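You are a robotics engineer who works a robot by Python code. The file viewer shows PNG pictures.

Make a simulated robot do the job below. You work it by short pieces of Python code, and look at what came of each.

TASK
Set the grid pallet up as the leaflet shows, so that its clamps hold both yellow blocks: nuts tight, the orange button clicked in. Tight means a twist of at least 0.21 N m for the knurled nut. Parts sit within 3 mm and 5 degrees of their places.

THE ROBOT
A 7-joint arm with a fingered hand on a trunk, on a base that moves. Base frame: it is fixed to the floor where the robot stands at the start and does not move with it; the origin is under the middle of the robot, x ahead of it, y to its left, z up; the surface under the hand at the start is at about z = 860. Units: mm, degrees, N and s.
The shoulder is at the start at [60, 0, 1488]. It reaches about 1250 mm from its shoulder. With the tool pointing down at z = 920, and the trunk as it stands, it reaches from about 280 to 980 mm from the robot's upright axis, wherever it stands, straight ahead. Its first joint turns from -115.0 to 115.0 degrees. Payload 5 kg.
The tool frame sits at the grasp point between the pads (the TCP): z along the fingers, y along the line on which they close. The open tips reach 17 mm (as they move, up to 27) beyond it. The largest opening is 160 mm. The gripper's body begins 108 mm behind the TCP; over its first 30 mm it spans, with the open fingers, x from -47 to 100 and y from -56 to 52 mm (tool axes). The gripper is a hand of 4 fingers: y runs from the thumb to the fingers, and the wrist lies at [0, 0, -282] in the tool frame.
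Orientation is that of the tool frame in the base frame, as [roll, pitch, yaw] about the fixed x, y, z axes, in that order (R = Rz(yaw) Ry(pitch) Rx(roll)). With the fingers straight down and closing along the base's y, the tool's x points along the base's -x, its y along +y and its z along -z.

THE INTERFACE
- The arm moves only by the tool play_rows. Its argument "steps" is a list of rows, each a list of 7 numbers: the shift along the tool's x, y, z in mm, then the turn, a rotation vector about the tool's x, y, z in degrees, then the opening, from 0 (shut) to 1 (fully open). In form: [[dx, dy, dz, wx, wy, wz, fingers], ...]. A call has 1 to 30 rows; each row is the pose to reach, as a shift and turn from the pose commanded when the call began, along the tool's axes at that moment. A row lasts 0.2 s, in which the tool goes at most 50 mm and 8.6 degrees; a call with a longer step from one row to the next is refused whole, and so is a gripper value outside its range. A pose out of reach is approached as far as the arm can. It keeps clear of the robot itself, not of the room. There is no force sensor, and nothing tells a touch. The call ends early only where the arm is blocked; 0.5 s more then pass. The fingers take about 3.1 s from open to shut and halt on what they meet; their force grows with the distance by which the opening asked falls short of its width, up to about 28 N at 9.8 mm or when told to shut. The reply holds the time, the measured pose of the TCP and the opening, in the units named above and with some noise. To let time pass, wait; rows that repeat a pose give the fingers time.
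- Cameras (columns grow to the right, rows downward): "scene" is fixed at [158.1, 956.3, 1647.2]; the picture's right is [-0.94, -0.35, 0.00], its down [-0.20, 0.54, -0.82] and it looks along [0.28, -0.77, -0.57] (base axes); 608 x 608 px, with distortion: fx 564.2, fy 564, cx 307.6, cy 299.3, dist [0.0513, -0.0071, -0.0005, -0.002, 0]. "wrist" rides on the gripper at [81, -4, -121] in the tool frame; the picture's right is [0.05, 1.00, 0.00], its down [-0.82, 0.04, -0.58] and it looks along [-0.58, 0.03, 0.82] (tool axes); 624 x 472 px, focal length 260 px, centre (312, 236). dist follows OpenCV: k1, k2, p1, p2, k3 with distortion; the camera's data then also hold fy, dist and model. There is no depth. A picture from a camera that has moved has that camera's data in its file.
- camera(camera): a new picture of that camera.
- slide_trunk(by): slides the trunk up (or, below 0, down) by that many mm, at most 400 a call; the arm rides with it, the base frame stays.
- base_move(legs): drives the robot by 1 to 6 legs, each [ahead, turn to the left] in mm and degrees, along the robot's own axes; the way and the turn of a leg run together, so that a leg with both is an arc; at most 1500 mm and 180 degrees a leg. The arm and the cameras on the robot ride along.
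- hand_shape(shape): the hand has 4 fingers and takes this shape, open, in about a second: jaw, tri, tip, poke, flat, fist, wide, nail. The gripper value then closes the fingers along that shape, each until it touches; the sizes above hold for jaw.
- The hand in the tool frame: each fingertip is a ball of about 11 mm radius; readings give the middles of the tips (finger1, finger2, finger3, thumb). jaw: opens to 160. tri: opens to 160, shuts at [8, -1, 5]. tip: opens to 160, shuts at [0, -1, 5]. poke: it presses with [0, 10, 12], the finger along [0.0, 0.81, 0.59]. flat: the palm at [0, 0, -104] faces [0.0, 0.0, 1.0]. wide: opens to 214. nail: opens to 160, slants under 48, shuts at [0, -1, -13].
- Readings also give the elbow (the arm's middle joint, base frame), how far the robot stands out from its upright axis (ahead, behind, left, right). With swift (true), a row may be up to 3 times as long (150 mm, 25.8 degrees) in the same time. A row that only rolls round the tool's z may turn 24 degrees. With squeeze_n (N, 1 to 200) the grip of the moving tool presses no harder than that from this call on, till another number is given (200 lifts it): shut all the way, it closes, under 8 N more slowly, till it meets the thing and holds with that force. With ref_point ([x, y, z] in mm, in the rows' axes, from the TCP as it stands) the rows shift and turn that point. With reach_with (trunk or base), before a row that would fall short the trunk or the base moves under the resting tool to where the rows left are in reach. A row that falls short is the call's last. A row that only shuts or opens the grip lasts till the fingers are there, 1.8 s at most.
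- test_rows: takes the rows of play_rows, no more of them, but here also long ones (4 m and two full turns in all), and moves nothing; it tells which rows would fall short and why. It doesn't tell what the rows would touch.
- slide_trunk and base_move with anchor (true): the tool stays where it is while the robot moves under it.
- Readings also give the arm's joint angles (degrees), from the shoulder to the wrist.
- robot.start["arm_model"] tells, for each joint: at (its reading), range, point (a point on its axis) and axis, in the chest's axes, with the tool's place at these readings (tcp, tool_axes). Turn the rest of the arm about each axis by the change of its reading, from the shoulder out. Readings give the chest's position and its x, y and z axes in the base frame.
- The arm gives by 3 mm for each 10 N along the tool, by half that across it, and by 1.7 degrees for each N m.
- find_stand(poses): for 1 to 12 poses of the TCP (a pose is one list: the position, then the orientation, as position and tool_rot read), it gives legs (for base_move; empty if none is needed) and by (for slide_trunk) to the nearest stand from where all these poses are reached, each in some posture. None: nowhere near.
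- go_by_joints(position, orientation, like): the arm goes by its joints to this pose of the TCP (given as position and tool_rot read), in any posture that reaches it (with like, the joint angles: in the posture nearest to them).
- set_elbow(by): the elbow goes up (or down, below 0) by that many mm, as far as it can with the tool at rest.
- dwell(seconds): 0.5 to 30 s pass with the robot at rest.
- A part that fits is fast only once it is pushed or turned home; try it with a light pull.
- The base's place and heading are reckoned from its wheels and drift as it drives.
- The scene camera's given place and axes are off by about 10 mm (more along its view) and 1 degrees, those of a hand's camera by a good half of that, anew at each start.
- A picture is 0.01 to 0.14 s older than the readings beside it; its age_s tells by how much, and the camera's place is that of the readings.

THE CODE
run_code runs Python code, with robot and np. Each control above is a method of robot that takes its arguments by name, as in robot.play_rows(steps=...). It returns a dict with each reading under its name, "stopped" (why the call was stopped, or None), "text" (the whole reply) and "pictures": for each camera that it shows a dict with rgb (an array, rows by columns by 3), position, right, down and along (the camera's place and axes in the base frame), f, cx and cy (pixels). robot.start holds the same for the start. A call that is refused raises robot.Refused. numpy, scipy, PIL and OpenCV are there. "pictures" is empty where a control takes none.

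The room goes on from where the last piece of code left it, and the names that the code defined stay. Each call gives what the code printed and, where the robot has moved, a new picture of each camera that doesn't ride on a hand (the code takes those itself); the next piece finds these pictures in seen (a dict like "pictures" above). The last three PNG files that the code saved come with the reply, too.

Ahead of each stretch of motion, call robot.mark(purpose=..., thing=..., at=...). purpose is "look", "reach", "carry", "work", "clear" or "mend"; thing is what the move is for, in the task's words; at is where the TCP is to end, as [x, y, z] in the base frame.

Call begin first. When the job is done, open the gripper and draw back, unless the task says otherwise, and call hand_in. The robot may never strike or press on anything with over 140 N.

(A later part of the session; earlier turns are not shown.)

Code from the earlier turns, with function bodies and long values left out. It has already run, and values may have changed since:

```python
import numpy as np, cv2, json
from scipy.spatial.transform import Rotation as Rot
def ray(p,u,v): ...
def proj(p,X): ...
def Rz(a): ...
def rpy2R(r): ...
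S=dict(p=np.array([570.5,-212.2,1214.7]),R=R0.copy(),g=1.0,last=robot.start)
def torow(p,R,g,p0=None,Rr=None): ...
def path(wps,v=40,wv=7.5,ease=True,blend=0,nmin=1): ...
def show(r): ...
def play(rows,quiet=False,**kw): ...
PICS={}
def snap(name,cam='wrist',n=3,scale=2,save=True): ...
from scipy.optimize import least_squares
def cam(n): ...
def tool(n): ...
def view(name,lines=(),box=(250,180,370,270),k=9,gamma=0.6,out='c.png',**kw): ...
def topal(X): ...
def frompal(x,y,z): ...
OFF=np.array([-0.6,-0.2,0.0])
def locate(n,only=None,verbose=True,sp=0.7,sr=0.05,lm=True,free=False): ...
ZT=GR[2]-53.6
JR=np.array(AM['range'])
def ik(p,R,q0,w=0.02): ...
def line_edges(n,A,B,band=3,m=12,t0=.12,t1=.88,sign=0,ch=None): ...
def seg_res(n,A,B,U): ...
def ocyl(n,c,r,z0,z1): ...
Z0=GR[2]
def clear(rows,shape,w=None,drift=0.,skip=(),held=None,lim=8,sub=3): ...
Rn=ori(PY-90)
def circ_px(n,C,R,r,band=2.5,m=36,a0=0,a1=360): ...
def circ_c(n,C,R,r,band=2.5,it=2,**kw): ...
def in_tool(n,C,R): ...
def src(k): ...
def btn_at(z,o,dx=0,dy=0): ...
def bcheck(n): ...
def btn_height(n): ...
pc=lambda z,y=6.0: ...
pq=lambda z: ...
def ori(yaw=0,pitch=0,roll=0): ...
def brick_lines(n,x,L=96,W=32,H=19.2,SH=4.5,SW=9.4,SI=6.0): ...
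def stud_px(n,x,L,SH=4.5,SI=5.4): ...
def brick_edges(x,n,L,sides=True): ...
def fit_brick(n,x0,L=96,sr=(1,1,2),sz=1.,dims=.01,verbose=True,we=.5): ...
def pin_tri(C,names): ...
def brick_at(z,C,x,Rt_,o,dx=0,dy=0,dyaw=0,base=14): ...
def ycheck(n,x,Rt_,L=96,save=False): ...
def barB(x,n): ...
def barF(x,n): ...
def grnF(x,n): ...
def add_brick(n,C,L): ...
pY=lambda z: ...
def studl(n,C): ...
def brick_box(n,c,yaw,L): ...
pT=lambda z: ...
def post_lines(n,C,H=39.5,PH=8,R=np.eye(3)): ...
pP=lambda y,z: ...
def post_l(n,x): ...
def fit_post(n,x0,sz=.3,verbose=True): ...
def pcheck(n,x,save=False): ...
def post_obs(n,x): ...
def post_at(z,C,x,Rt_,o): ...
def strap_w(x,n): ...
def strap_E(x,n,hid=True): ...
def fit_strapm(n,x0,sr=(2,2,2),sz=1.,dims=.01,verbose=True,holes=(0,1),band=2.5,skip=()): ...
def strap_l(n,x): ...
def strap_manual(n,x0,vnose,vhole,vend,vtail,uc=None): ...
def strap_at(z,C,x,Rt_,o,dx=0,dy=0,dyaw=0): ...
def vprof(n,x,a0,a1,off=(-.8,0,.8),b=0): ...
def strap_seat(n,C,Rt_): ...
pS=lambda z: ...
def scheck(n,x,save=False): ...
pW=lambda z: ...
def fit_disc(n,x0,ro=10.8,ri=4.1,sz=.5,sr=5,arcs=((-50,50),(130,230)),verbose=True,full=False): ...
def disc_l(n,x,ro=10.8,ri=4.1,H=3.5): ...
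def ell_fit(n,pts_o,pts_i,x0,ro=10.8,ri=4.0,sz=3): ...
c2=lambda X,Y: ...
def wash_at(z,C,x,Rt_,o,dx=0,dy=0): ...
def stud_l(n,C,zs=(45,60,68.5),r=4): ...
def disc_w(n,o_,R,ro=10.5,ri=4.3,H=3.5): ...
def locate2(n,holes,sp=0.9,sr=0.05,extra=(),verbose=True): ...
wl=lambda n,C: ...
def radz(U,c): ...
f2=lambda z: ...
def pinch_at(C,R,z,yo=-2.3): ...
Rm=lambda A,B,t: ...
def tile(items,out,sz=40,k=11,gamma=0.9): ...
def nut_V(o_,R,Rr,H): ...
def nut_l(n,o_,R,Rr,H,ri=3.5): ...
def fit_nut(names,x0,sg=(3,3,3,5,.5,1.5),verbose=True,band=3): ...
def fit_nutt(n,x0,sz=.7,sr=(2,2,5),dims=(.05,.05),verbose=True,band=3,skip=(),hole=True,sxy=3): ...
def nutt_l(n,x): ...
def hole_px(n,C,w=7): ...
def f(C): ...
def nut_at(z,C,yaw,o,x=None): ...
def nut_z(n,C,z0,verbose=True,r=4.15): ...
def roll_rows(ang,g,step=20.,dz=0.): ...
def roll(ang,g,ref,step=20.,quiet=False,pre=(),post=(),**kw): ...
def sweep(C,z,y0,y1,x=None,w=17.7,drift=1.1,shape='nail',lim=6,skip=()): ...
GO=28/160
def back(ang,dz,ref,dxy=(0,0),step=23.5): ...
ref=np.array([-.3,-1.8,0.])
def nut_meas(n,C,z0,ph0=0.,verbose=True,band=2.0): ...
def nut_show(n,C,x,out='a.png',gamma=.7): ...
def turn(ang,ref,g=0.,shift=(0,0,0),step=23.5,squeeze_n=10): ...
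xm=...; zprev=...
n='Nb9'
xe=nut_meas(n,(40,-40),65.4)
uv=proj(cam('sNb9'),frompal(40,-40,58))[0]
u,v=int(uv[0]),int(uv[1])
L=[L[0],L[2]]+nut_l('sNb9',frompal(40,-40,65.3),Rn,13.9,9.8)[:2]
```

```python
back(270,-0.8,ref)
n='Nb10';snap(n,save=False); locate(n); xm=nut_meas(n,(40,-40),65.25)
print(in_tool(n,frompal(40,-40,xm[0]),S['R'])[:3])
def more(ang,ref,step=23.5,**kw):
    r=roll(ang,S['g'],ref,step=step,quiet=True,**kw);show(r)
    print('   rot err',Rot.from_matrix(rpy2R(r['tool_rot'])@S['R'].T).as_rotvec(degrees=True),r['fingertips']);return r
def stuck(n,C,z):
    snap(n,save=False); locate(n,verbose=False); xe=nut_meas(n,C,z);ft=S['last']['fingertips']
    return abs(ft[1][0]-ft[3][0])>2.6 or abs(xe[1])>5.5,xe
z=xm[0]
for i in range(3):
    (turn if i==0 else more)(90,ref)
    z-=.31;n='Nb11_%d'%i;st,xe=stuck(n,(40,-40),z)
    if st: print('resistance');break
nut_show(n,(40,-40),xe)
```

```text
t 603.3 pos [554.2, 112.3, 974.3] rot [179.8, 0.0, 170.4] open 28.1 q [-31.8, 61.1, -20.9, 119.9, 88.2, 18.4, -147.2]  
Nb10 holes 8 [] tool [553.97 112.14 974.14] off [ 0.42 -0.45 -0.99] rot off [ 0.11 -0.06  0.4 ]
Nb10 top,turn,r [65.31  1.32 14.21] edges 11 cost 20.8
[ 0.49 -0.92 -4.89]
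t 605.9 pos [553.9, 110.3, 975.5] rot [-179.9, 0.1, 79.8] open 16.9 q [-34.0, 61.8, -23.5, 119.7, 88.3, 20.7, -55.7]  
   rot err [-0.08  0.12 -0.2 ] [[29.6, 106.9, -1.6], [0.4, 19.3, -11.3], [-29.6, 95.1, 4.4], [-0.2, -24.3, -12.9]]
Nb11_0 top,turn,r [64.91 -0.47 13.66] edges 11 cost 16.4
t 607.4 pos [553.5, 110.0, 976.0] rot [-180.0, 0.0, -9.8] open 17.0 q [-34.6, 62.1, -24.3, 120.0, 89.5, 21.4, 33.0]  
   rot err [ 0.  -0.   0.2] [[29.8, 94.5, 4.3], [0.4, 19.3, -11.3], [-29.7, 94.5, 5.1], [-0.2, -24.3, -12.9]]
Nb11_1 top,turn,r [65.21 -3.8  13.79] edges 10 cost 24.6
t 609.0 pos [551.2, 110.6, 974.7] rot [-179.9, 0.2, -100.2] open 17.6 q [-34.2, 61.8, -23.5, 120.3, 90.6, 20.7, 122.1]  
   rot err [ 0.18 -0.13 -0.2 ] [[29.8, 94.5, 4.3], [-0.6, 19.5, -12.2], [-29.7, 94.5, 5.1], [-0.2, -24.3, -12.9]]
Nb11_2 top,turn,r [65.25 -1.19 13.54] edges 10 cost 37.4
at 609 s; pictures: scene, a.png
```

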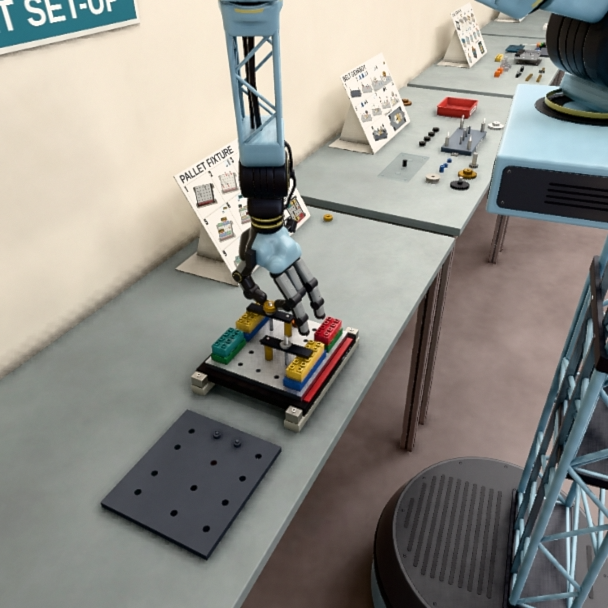

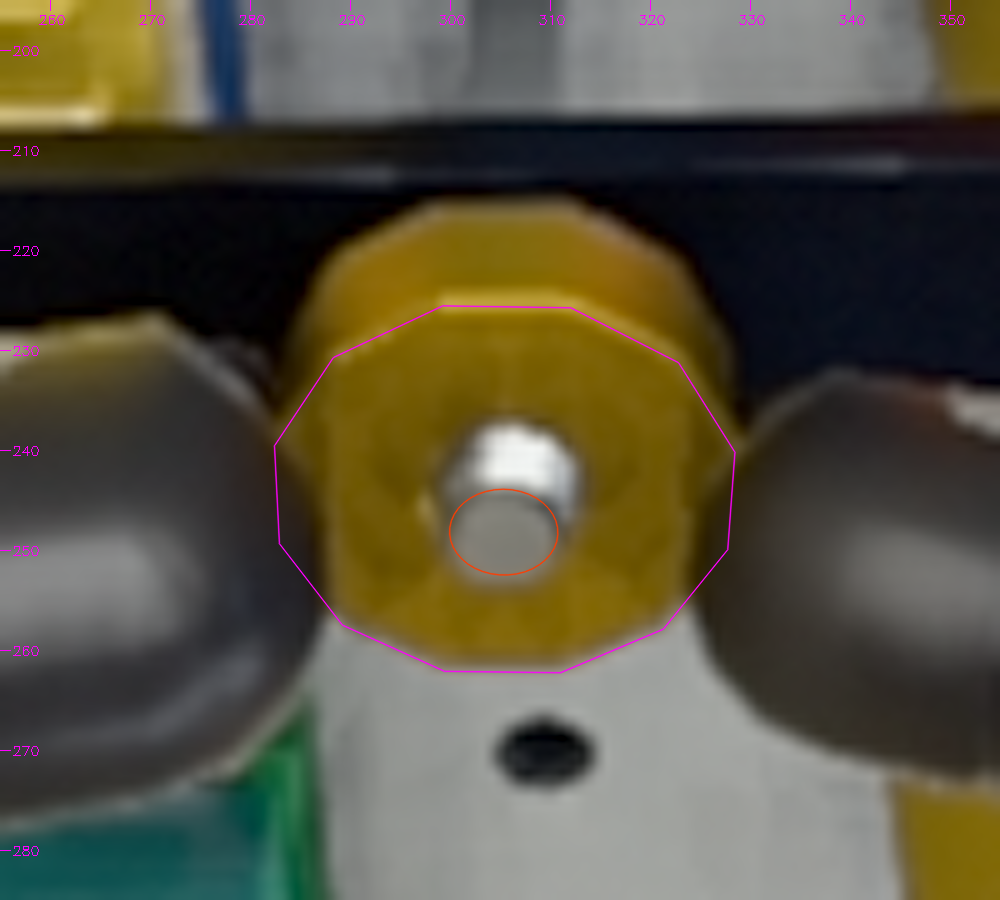

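```python
back(270,-0.7,ref)
n='Nb12';snap(n,save=False); locate(n); xm=nut_meas(n,(40,-40),64.3)
print(in_tool(n,frompal(40,-40,xm[0]),S['R'])[:3]);nut_show(n,(40,-40),xm)
```

```text
t 613.8 pos [553.6, 112.2, 975.0] rot [-180.0, -0.1, 170.3] open 27.6 q [-32.0, 61.2, -20.9, 119.8, 87.9, 18.2, -146.5]  
Nb12 holes 8 [] tool [552.83 112.76 973.33] off [-0.73  0.17 -1.1 ] rot off [-0.15  0.02  0.35]
Nb12 top,turn,r [64.85 -2.32 14.21] edges 12 cost 18.3
[-0.75 -1.36 -5.23]
at 614 s; pictures: scene, a.png
```

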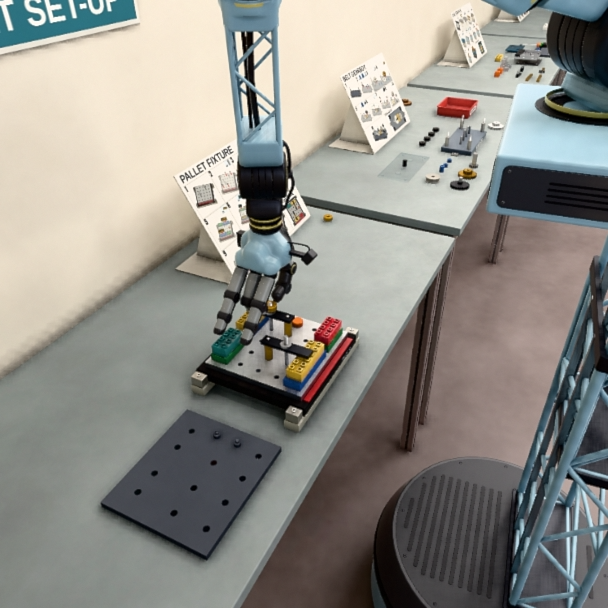

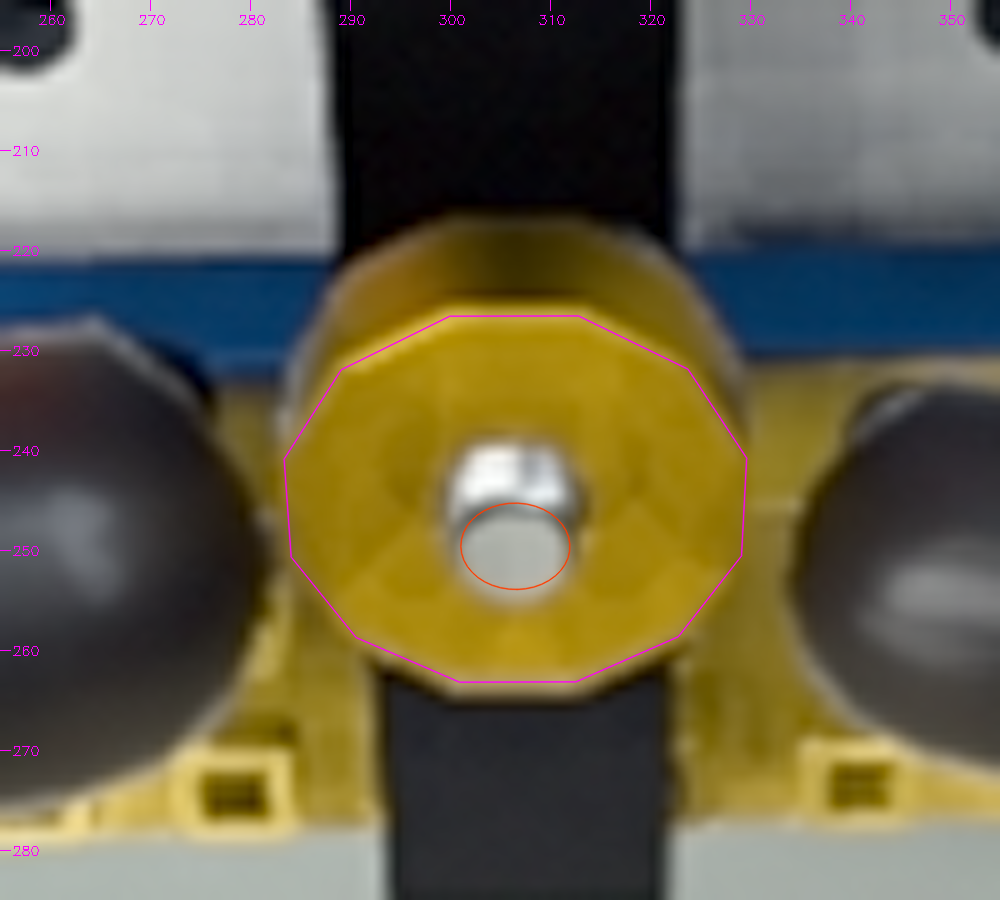

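```python
def protr(n,C,z0):
    p=cam(n);uv,rr,rms,cc=circ_c(n,frompal(C[0],C[1],69.2),ori(0),3.1,band=1.5,a0=0,a1=360)
    q,d=ray(p,*uv);a=frompal(C[0],C[1],0);t=((a-q)[:2]@d[:2])/(d[:2]@d[:2]);zs=topal(q+d*t)[2]
    x=nut_meas(n,C,z0,verbose=False);return round(zs,2),round(rr,2),round(rms,2),x.round(2),round(zs-x[0],2)
for n,z in zip(('Nb2','Nb4','Nb6','Nb8','Nb10','Nb12'),(69,68,67,66.2,65.3,64.6)): print(n,protr(n,(40,-40),z))
tile([(n,frompal(40,-40,65)) for n in('Nb8','Nb10','Nb12')],'a.png',sz=60,k=10,gamma=.7)
tile([(n,frompal(40,-40,65)) for n in('Nb11_0','Nb11_1','Nb11_2')],'b.png',sz=60,k=10,gamma=.7)
```

```text
Nb2 (np.float64(69.36), np.float64(3.02), 0.18, array([69.05,  0.38, 14.22]), np.float64(0.32))
Nb4 (np.float64(69.01), np.float64(3.06), 0.32, array([67.99, -0.05, 14.21]), np.float64(1.02))
Nb6 (np.float64(69.68), np.float64(3.21), 0.38, array([67.04,  0.8 , 14.17]), np.float64(2.64))
Nb8 (np.float64(68.93), np.float64(3.29), 0.33, array([66.2 ,  1.87, 14.23]), np.float64(2.74))
Nb10 (np.float64(69.39), np.float64(3.13), 0.39, array([65.31,  1.32, 14.21]), np.float64(4.08))
Nb12 (np.float64(69.37), np.float64(3.15), 0.4, array([64.85, -2.32, 14.21]), np.float64(4.52))
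at 614 s; pictures: a.png, b.png
```

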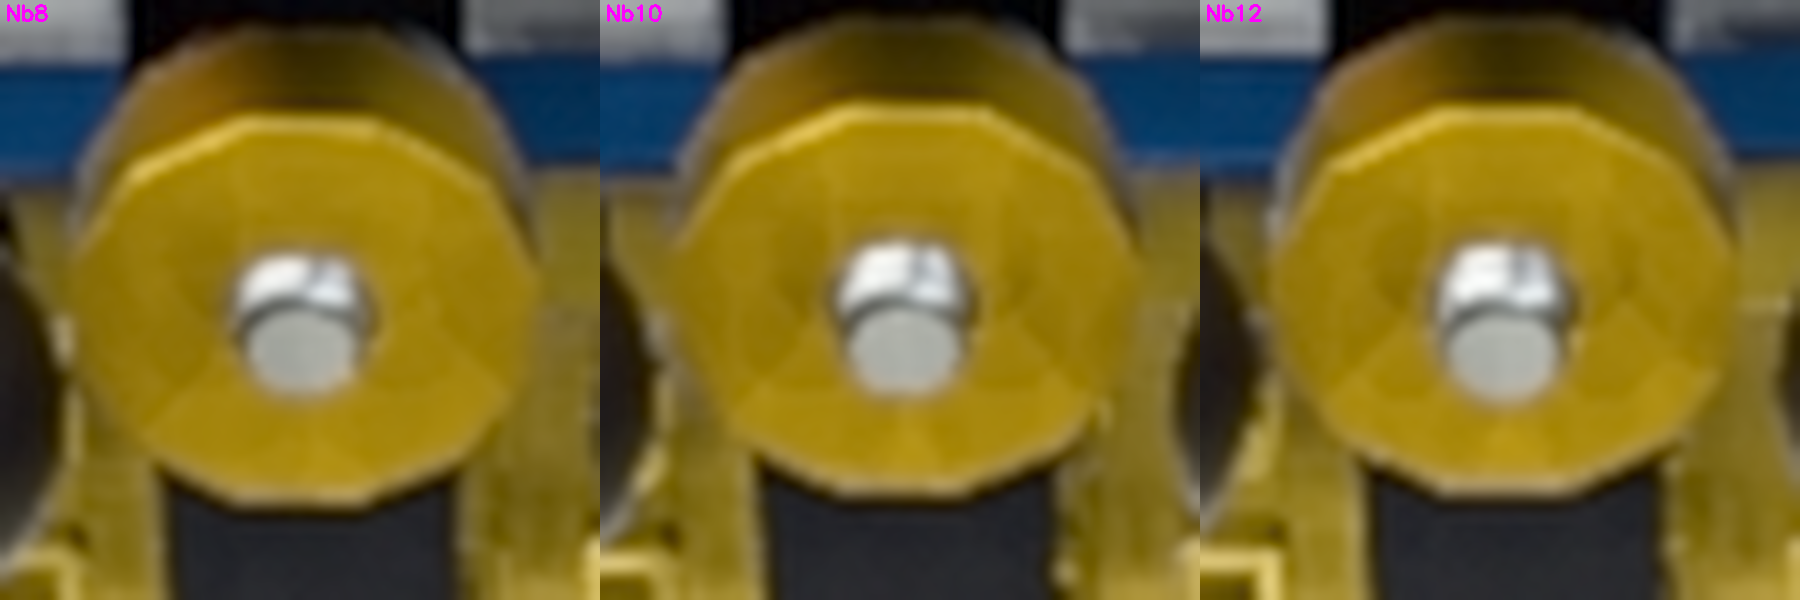

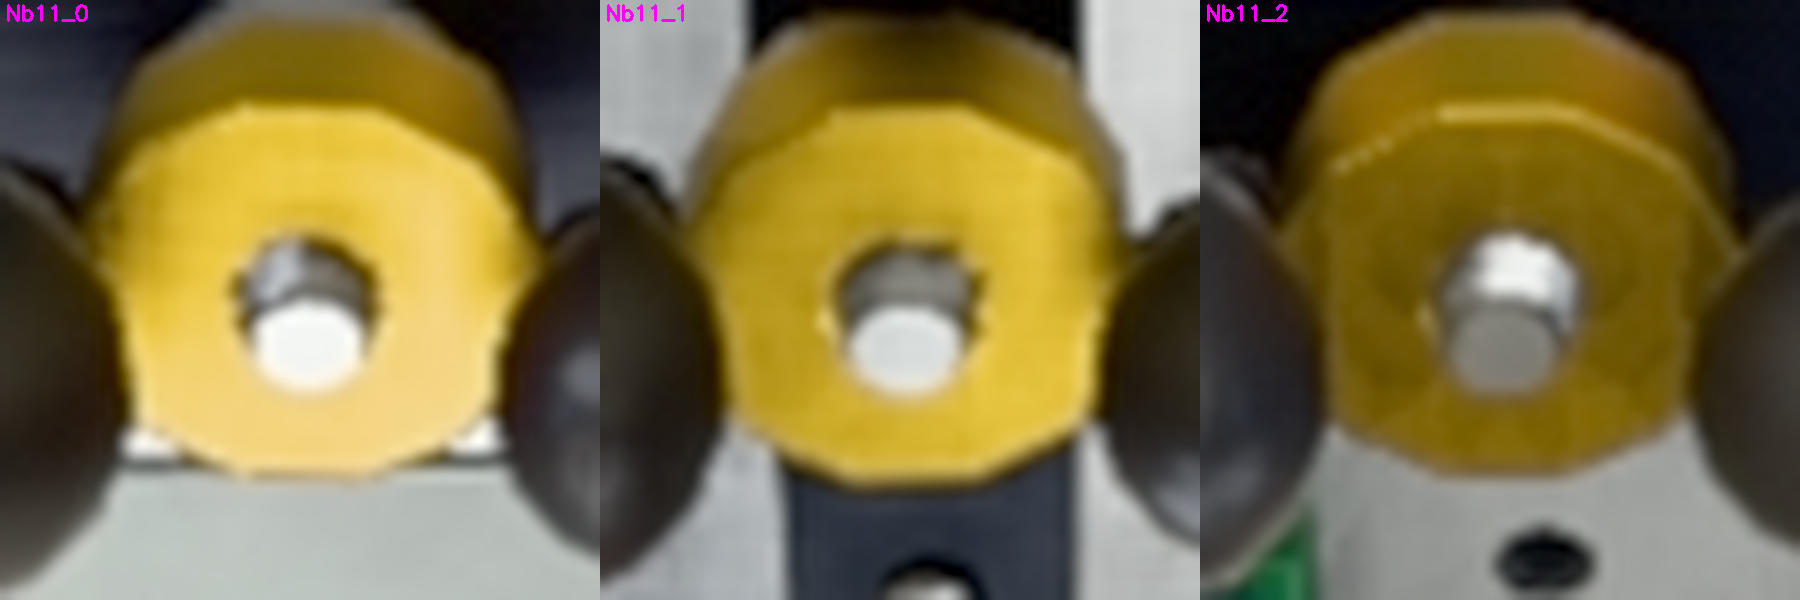

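```python
def yawerr(n):
    return Rot.from_matrix(tool(n)[1]@PICS[n]['cR'].T).as_rotvec(degrees=True)[2]
def yaw_of(R): return np.degrees(np.arctan2(-R[0,1],R[1,1]))
def nutabs(n,x): return (yaw_of(tool(n)[1])-x[1])%30
print('nut before',nutabs('Nb12',xm),yaw_of(tool('Nb12')[1]))
robot.mark(purpose='work',thing='tighten the knurled nut on the back stud',at=list(S['p']+[0,0,1.3]))
d=[float(v) for v in S['R'].T@np.array([0.3,0,1.3])]
rows=[[*d,0,0,0,GO],[*d,0,0,0,0],[*d,0,0,0,0]]+[[*d,0,0,a,0] for a in(4,8,12,16,20)]
r=robot.play_rows(steps=rows,ref_point=[float(v) for v in ref],squeeze_n=28)
c=S['p']+S['R']@(ref+d);S['R']=S['R']@Rz(20);S['p']=c-S['R']@ref;S['g']=0;S['last']=r;show(r);print(r['fingertips'])
n='Nc1';snap(n,save=False,n=5); locate(n)
for ph in (0,-10,-20): xe=nut_meas(n,(40,-40),64.7,ph0=ph)
print(in_tool(n,frompal(40,-40,64.7),S['R'])[:3])
view(n,lines=[],box=(255,195,355,285),k=10,gamma=.7,out='a.png')
```

```text
nut before 22.669189450476654 -9.651311033749897
t 616.5 pos [553.9, 113.1, 974.9] rot [-180.0, -0.1, 150.5] open 14.9 q [-32.8, 61.2, -21.9, 119.8, 87.0, 19.1, -125.6]  
[[29.5, 95.1, 4.0], [0.0, 19.2, -10.7], [-29.7, 95.3, 3.6], [0.1, -22.7, -12.7]]
Nc1 holes 9 [] tool [554.23 112.9  975.39] off [-0.25  0.43 -0.34] rot off [-0.16  0.17  0.5 ]
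Nc1 top,turn,r [64.71 -2.78 14.23] edges 11 cost 32.2
Nc1 top,turn,r [64.78 -3.84 14.27] edges 10 cost 26.7
Nc1 top,turn,r [ 64.7  -26.03  14.25] edges 10 cost 23.0
[-0.   -1.84 -3.02]
at 616 s; pictures: scene, a.png
```

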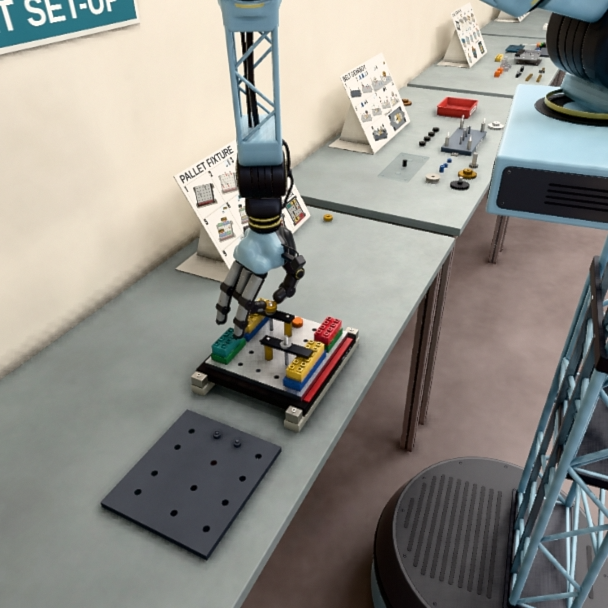

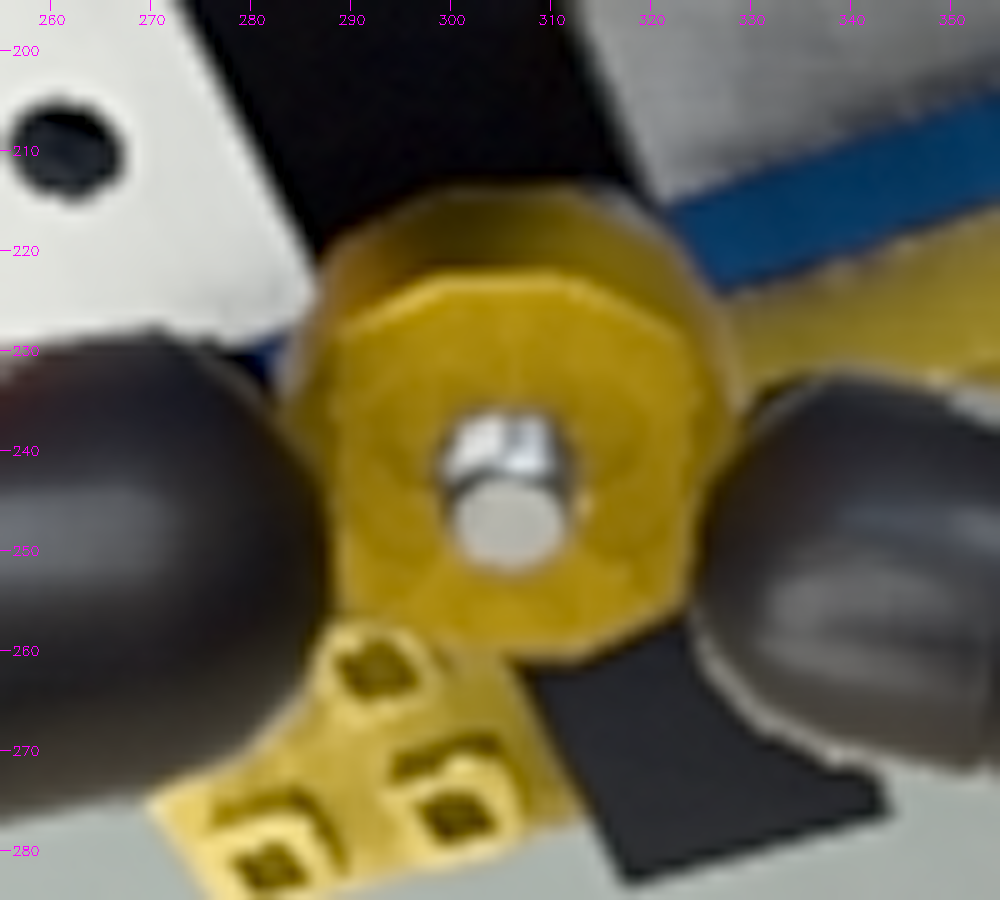

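```python
def phase(n,C,z,show_=False):
    xs_=[nut_meas(n,C,z,ph0=ph,verbose=False) for ph in(0,-6,-12,-18,-24)]
    # score by the edges' strength along the polygon
    def score(x):
        T,_=nut_V(frompal(C[0],C[1],x[0]),tool(n)[1]@Rz(x[1]),x[2],9.8);T[:,2]=Z0+x[0];s=[]
        for j in range(12):
            U=line_edges(n,T[j],T[j+1],1.3,m=5,t0=.12,t1=.88)
            if len(U)>=4:
                e=seg_res(n,T[j],T[j+1],U);s.append(min(np.std(e),.3))
        return np.mean(s)
    return min(xs_,key=score)
def phase2(n,C,z,r=14.1):
    "turn of the polygon (mod 30) from the 12th harmonic of the outline's radius"
    p=cam(n);tR=tool(n)[1];c=frompal(C[0],C[1],z);R=ori(yaw_of(tR));out=[]
    for a0,a1 in((-50,50),(130,230)):
        U=circ_px(n,c,R,r-.2,band=1.8,m=60,a0=a0,a1=a1);X=[]
        for u,v in U:
            q,d=ray(p,u,v);X.append((q+d*(c[2]-q[2])/d[2]-c)@R[:,:2])
        X=np.array(X);out.append((np.degrees(np.arctan2(X[:,1],X[:,0])),np.hypot(*X.T)))
    best=[]
    for ph in np.arange(-15,15,.25):
        cost=0
        for a,rr in out:
            m=r*np.cos(np.radians(15))/np.cos(np.radians((a-ph+15)%30-15));A=np.c_[np.ones(len(a)),np.sin(np.radians(a))]
            e=rr-m;w=np.ones(len(a))
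            for it in range(3):
                co=np.linalg.lstsq(A*w[:,None],e*w,rcond=None)[0];res=e-A@co;w=1/np.sqrt(1+(res/.1)**2)
            cost+=np.sum(np.log1p((res/.1)**2))
        best.append((cost,ph))
    return min(best)[1],round(min(best)[0],1),round(max(best)[0],1)
for n in('Nb8','Nb10','Nb11_0','Nb11_1','Nb11_2','Nb12','Nc1'): print(n,phase2(n,(40,-40),{'Nb8':66.2,'Nb10':65.3}.get(n,64.8)),round(yawerr(n),2))
for i in (2,3):
    more(20,ref,step=5,squeeze_n=28)
    n='Nc%d'%i;snap(n,save=False,n=5); locate(n);ph=phase2(n,(40,-40),64.7);print(n,ph,'twist',round(yawerr(n),2))
    if not -7<ph[0]<0: break
view(n,lines=[],box=(255,195,355,285),k=10,gamma=.7,out='a.png')
```

```text
Nb8 (np.float64(0.75), np.float64(93.5), np.float64(200.0)) 0.42
Nb10 (np.float64(1.0), np.float64(78.3), np.float64(203.8)) 0.4
Nb11_0 (np.float64(0.5), np.float64(127.6), np.float64(218.5)) -0.11
Nb11_1 (np.float64(-3.0), np.float64(103.7), np.float64(215.9)) 0.12
Nb11_2 (np.float64(-1.25), np.float64(180.1), np.float64(280.7)) -0.09
Nb12 (np.float64(-2.0), np.float64(99.3), np.float64(192.1)) 0.35
Nc1 (np.float64(-4.0), np.float64(160.5), np.float64(241.1)) 0.5
t 617.9 pos [555.0, 112.8, 976.6] rot [-179.8, -0.1, 130.8] open 14.7 q [-33.2, 61.5, -22.3, 119.6, 87.2, 19.5, -105.8]  
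   rot err [-0.05  0.22  0.8 ] [[29.5, 95.1, 4.0], [0.0, 19.2, -10.7], [-29.7, 95.3, 3.6], [-0.2, -23.9, -13.5]]
Nc2 holes 7 [] tool [555.06 112.09 975.42] off [ 0.03 -0.06 -0.31] rot off [-0.15  0.15  0.74]
Nc2 (np.float64(-7.5), np.float64(127.6), np.float64(236.1)) twist 0.74
at 618 s; pictures: scene, a.png
```

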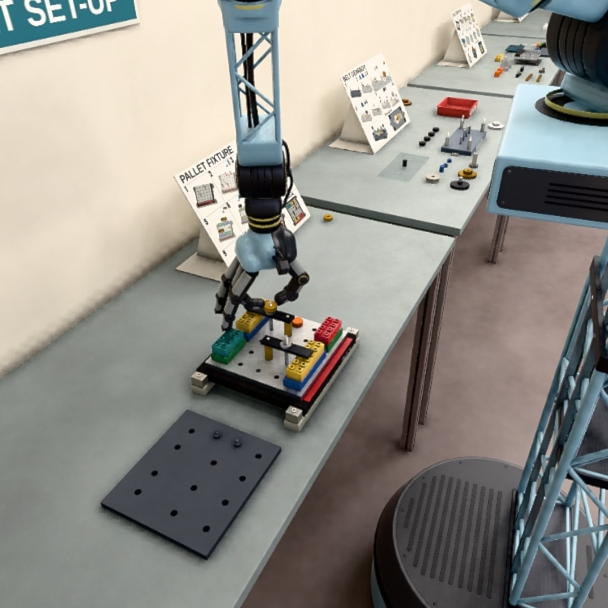

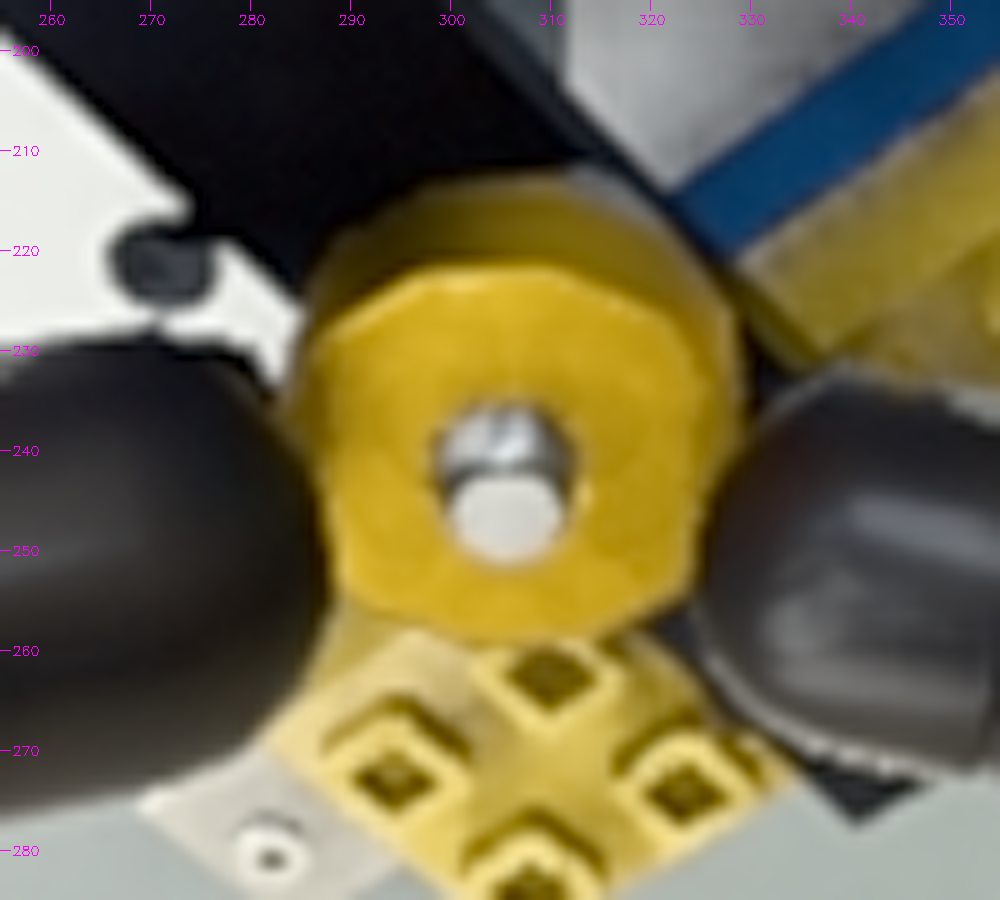

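```python
a0=(yaw_of(tool('Nc2')[1])+7.5)%30
robot.mark(purpose='clear',thing='knurled nut on the back stud',at=list(S['p']))
play([(S['p'],S['R'],30/160)])
n='Nc3';snap(n,n=5); locate(n);ph=phase2(n,(40,-40),64.7);print(ph,'twist',round(yawerr(n),2),'nut turn before/after',a0,(yaw_of(tool(n)[1])-ph[0])%30)
print(nut_meas(n,(40,-40),64.7,ph0=ph[0]))
view(n,lines=[],box=(255,195,355,285),k=10,gamma=.7,out='a.png')
```

```text
t 619.6 pos [555.9, 111.8, 974.7] rot [-179.8, 0.0, 130.0] open 29.9 q [-33.0, 61.6, -22.2, 119.6, 87.5, 19.5, -105.5]  
   cmd [555.02 112.15 975.73] err [ 0.88 -0.35 -1.03] rot err [-0.13  0.15 -0.  ]
Nc3 holes 7 [] tool [555.35 112.5  974.52] off [ 0.33  0.35 -1.21] rot off [-0.16  0.23  0.05]
(np.float64(-8.5), np.float64(96.0), np.float64(208.6)) twist 0.05 nut turn before/after 18.2409870105919 18.549103007874912
Nc3 top,turn,r [64.96 -8.26 14.1 ] edges 12 cost 24.2
[64.96 -8.26 14.1 ]
at 620 s; pictures: scene, Nc3.png, a.png
```

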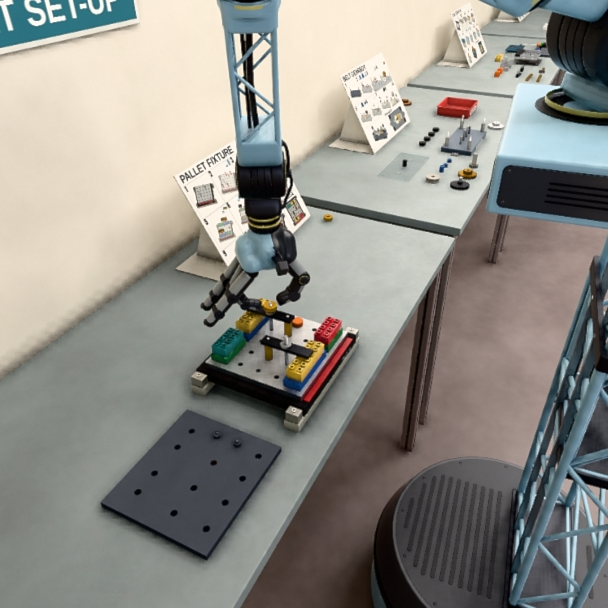

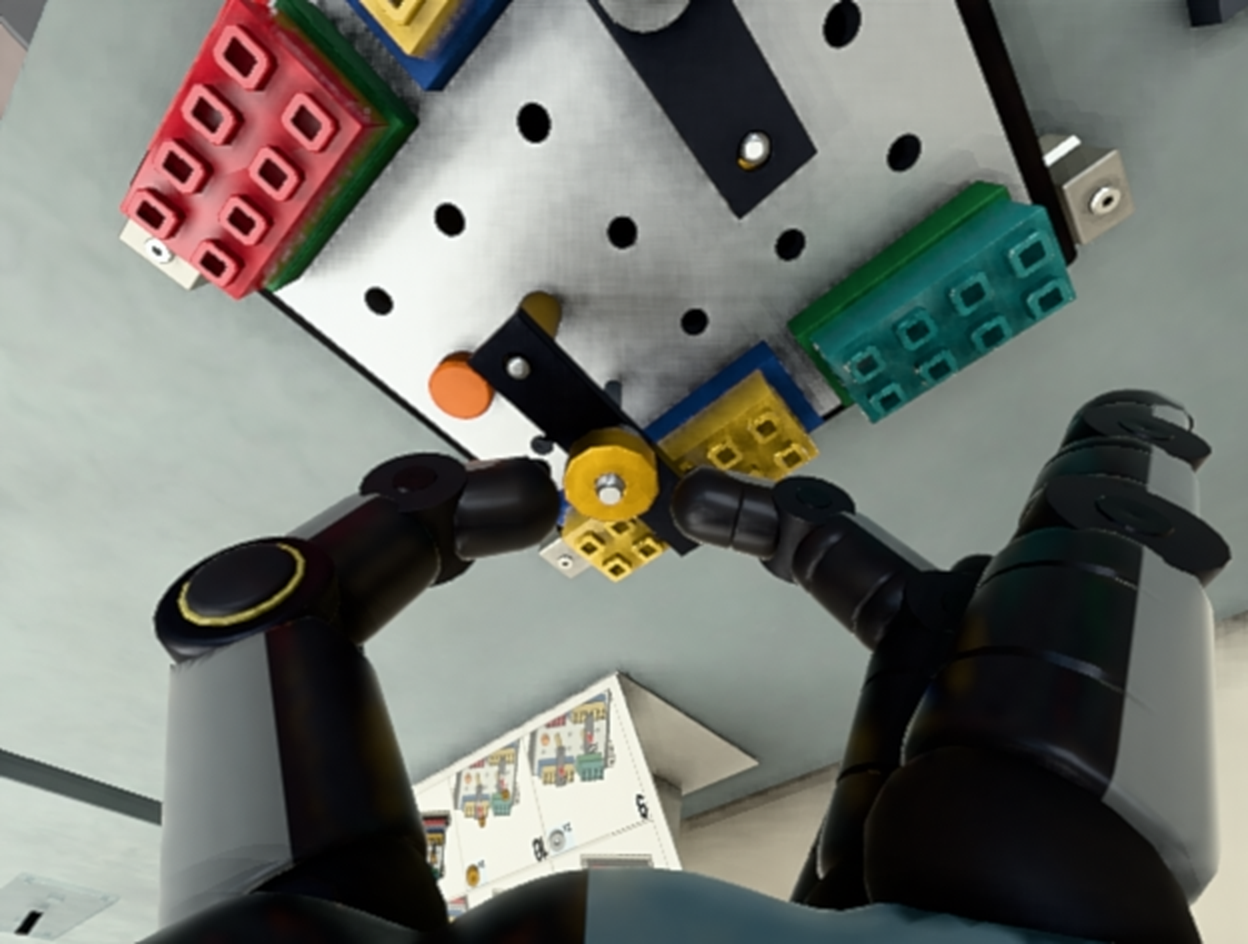

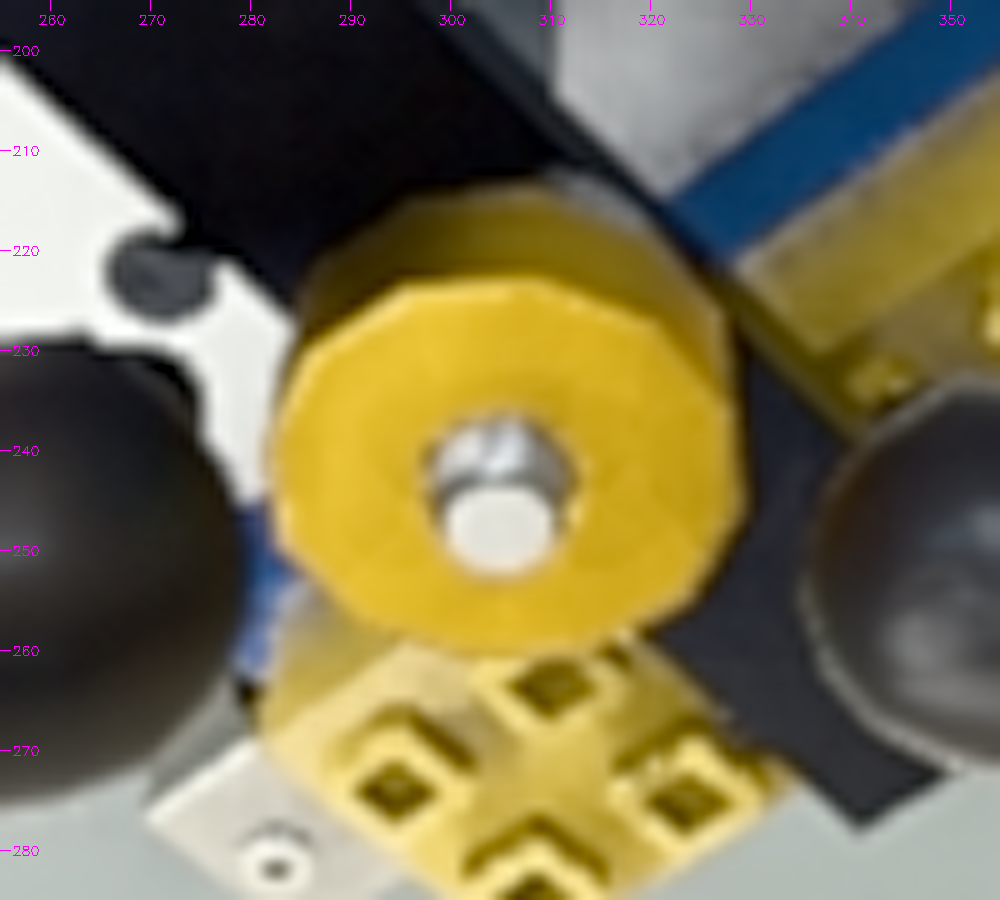

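```python
ocyl('nutB',frompal(40,-40,0),14.2,Z0+54.5,Z0+65)
print(JR)
C1=np.array([638,-496,873.8]);obs=[]
for n in PICS:
    if 'dist' in PICS[n]: continue
    p=cam(n)
    if (C1-p['position'])@p['along']<30 or np.linalg.norm(C1-p['position'])>520: continue
    uv=proj(p,C1)[0]
    if not(12<uv[0]<612 and 12<uv[1]<460): continue
    h=hole_px(n,C1)
    if h is not None and np.linalg.norm(h-uv)<8: obs.append((n,h))
def f(C):
    r=[]
    for n,h in obs:
        q,d=ray(cam(n),*h);d=d/np.linalg.norm(d);v=C-q;e=v-d*(v@d);r+=list(e/np.hypot(.6,np.linalg.norm(v)*.002))
    return np.r_[r,(C[2]-873.8)/.7]
o=least_squares(f,C1,loss='soft_l1');print(o.x,[n for n,_ in obs],np.abs(o.fun).max());C1=o.x
nm=[n for n,_ in obs if np.linalg.norm(C1-cam(n)['position'])<360][:4]
for ph in(0,10,20): fit_nut(nm,np.r_[C1,ph,13.8,9.8],sg=(1,1,.5,20,.1,.1),band=1.5)
tile([(n,C1) for n in nm],'a.png',sz=40,k=11)
```

```text
[[-112.  112.]
 [ -18.  155.]
 [-147.  147.]
 [   2.  147.]
 [-164.  164.]
 [-115.  115.]
 [-172.  172.]]
[ 637.1  -498.75  873.69] ['R1', 'R2', 'R3', 'R4', 'R4b', 'R6', 'R7'] 0.87580134519248
['R2', 'R3', 'R4', 'R4b'] [ 635.88 -496.31  874.21    8.1    13.79    9.59] top over table 14.1 rms 0.42 63
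['R2', 'R3', 'R4', 'R4b'] [ 636.18 -496.95  873.94    8.76   13.81    9.43] top over table 13.82 rms 0.39 66
['R2', 'R3', 'R4', 'R4b'] [ 635.99 -496.49  874.13   38.37   13.78    9.74] top over table 14.02 rms 0.44 64
at 620 s; pictures: a.png
```

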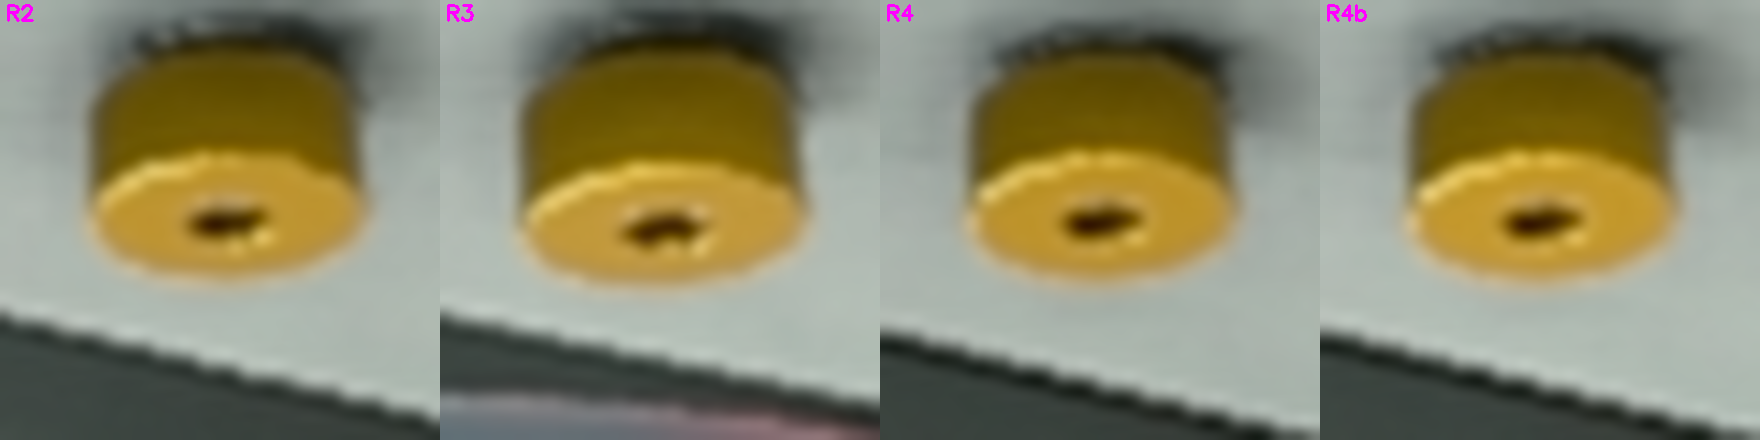

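```python
C1=np.array([636.8,-498.0,873.8]);ocyl('nut1',C1[:2],14,ZT,ZT+14)
Y1=62.1;R1=ori(Y1);g=30/160
pre=np.array([C1[0],C1[1],ZT+29])-R1@[0,-2.2,0]-OFF
y0=yaw_of(S['R']);print(y0)
rows=path([(S['p']+[0,0,28],ori(y0+3),g),(frompal(45,-150,100),ori(-20),g),(pre+[-12,70,45],ori(Y1-8),g),(pre,R1,g)],v=46,wv=8,blend=0.7)
print(len(rows));clear(rows,'nail',lim=25);print(robot.test_rows(steps=[torow(*x) for x in rows])['text'])
q=np.array(S['last']['joint_angles'] if 'joint_angles' in S['last'] else 0);print(q, list(S['last'].keys()))
```

```text
-49.999999999999986
17
clear: nutB-f2nail 16.4@0, nut1-thnail 16.4@16, nut1-f2nail 16.8@16, stud3-f2nail 18.0@1, nutB-thnail 18.2@0, stud3-thnail 21.9@0
every row is in reach
fingertips at the last pose, as now bent (base frame): [[512.0, -465.0, 903.0], [614.0, -485.0, 900.0], [544.0, -414.0, 899.0], [660.0, -510.0, 903.0]]
0 ['stopped', 'text', 'time', 'position', 'tool_rot', 'opening', 'shape', 'fingertips', 'joint angles', 'elbow', "joints allow a turn about the tool's z of", 'trunk travel left (down, up)', 'robot x, y, heading', 'stands out', 'chest position', 'chest axes', 'pictures']
at 620 s; pictures: scene
```

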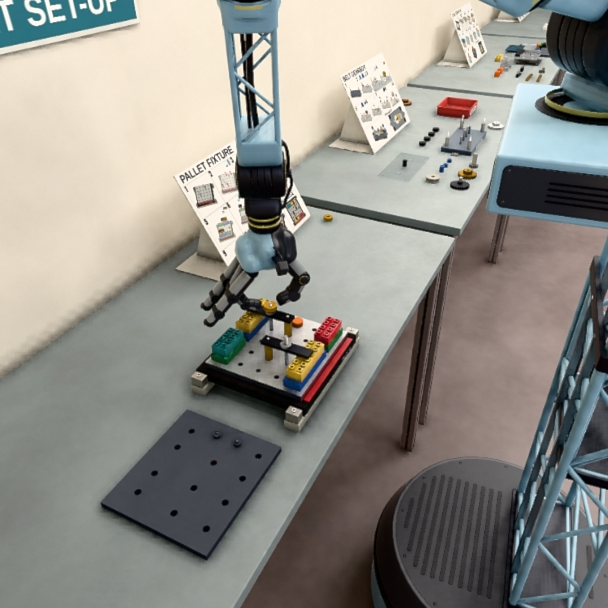

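```python
seq=[rows[i] for i in (1,4,8,12,16)]
pf,Rf=nut_at(90,(-40,40),170,OFF)
seq+=[(pre+[-20,45,45],ori(70),0),(frompal(-20,-150,104),ori(135),0),(pf,Rf,0)]
seq+=[(*nut_at(68,(-40,40),y,OFF),0) for y in(170,100,30,-40,-100,-40,30,100,170)]
print(robot.test_rows(steps=[torow(*x) for x in seq])['text'])
q=np.array(S['last']['joint angles']);
for i,(p,R,_) in enumerate(rows):
    q,e=ik(p,R,q)
    if i%4==0: print(i,q.round(0),round(e,2))
```

```text
every row is in reach
fingertips at the last pose, as now bent (base frame): [[492.0, 71.0, 992.0], [479.0, 174.0, 989.0], [433.0, 85.0, 988.0], [489.0, 226.0, 992.0]]
0 [ -34.   60.  -23.  121.   85.   20. -106.] 0.0
4 [ -21.   58.  -26.  124.   88.   22. -155.] 0.0
8 [  11.   60.  -11.  113.   52.   12. -172.] 0.0
12 [  32.   67.   -2.   94.    5.   19. -172.] 0.0
16 [  51.   80.   17.   73.  -32.   32. -172.] 0.0
at 620 s; pictures: scene
```

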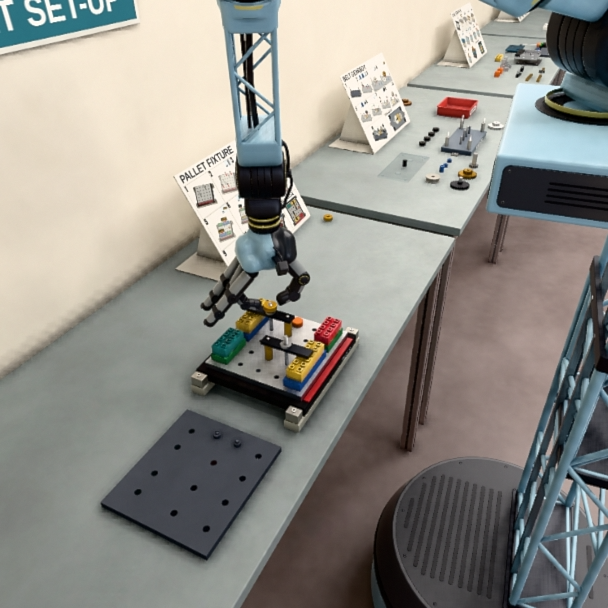

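```python
robot.mark(purpose='reach',thing='second knurled nut',at=list(pre+[0,0,-18]))
r=play(rows);print(r['text'])
snap('Nd0'); PICS['Nd0']['e']=np.zeros(6)
xa=fit_nut(['Nd0'],np.r_[C1,Y1+96.29,13.7,9.8],sg=(3,3,.5,15,.05,.1))
print(tool('Nd0')[0]-S['p'])
view('Nd0',lines=nut_l('Nd0',xa[:3],Rz(xa[3])@Rn,xa[4],xa[5]),box=(245,175,365,275),k=10,gamma=.8,out='a.png')
```

```text
t 624.7 pos [635.0, -494.8, 886.9] rot [-179.9, -0.1, -117.9] open 29.9 q [50.7, 79.4, 16.3, 73.0, -31.7, 31.9, -172.1]  
   cmd [ 635.46 -496.77  889.12] err [-0.46  1.97 -2.22] rot err [-0.14 -0.04  0.  ]
time: 624.7
position: [635.0, -494.8, 886.9]
tool_rot: [-179.9, -0.1, -117.9]
opening: 29.9
shape: nail
fingertips: [[29.8, 125.2, -15.1], [0.4, 26.5, -11.7], [-29.6, 125.5, -15.2], [-0.2, -28.0, -14.1]]
joint angles: [50.7, 79.4, 16.3, 73.0, -31.7, 31.9, -172.1]
elbow: [385.2, -378.8, 1539.2]
joints allow a turn about the tool's z of: [360.0, -10.0]
trunk travel left (down, up): [-843.0, 147.0]
robot x, y, heading: [2.1, -1.0, 0.1]
stands out: [724.0, 310.0, 350.0, 596.0]
chest position: [0.9, 0.3, 1488.8]
chest axes: [[1.0, -0.0001, -0.0002], [0.0001, 1.0, 0.0001], [0.0002, -0.0001, 1.0]]
['Nd0'] [ 637.59 -498.9   874.18  145.71   13.81    9.63] top over table 14.06 rms 0.23 15
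[ 0.28  1.68 -3.64]
at 625 s; pictures: scene, Nd0.png, a.png
```

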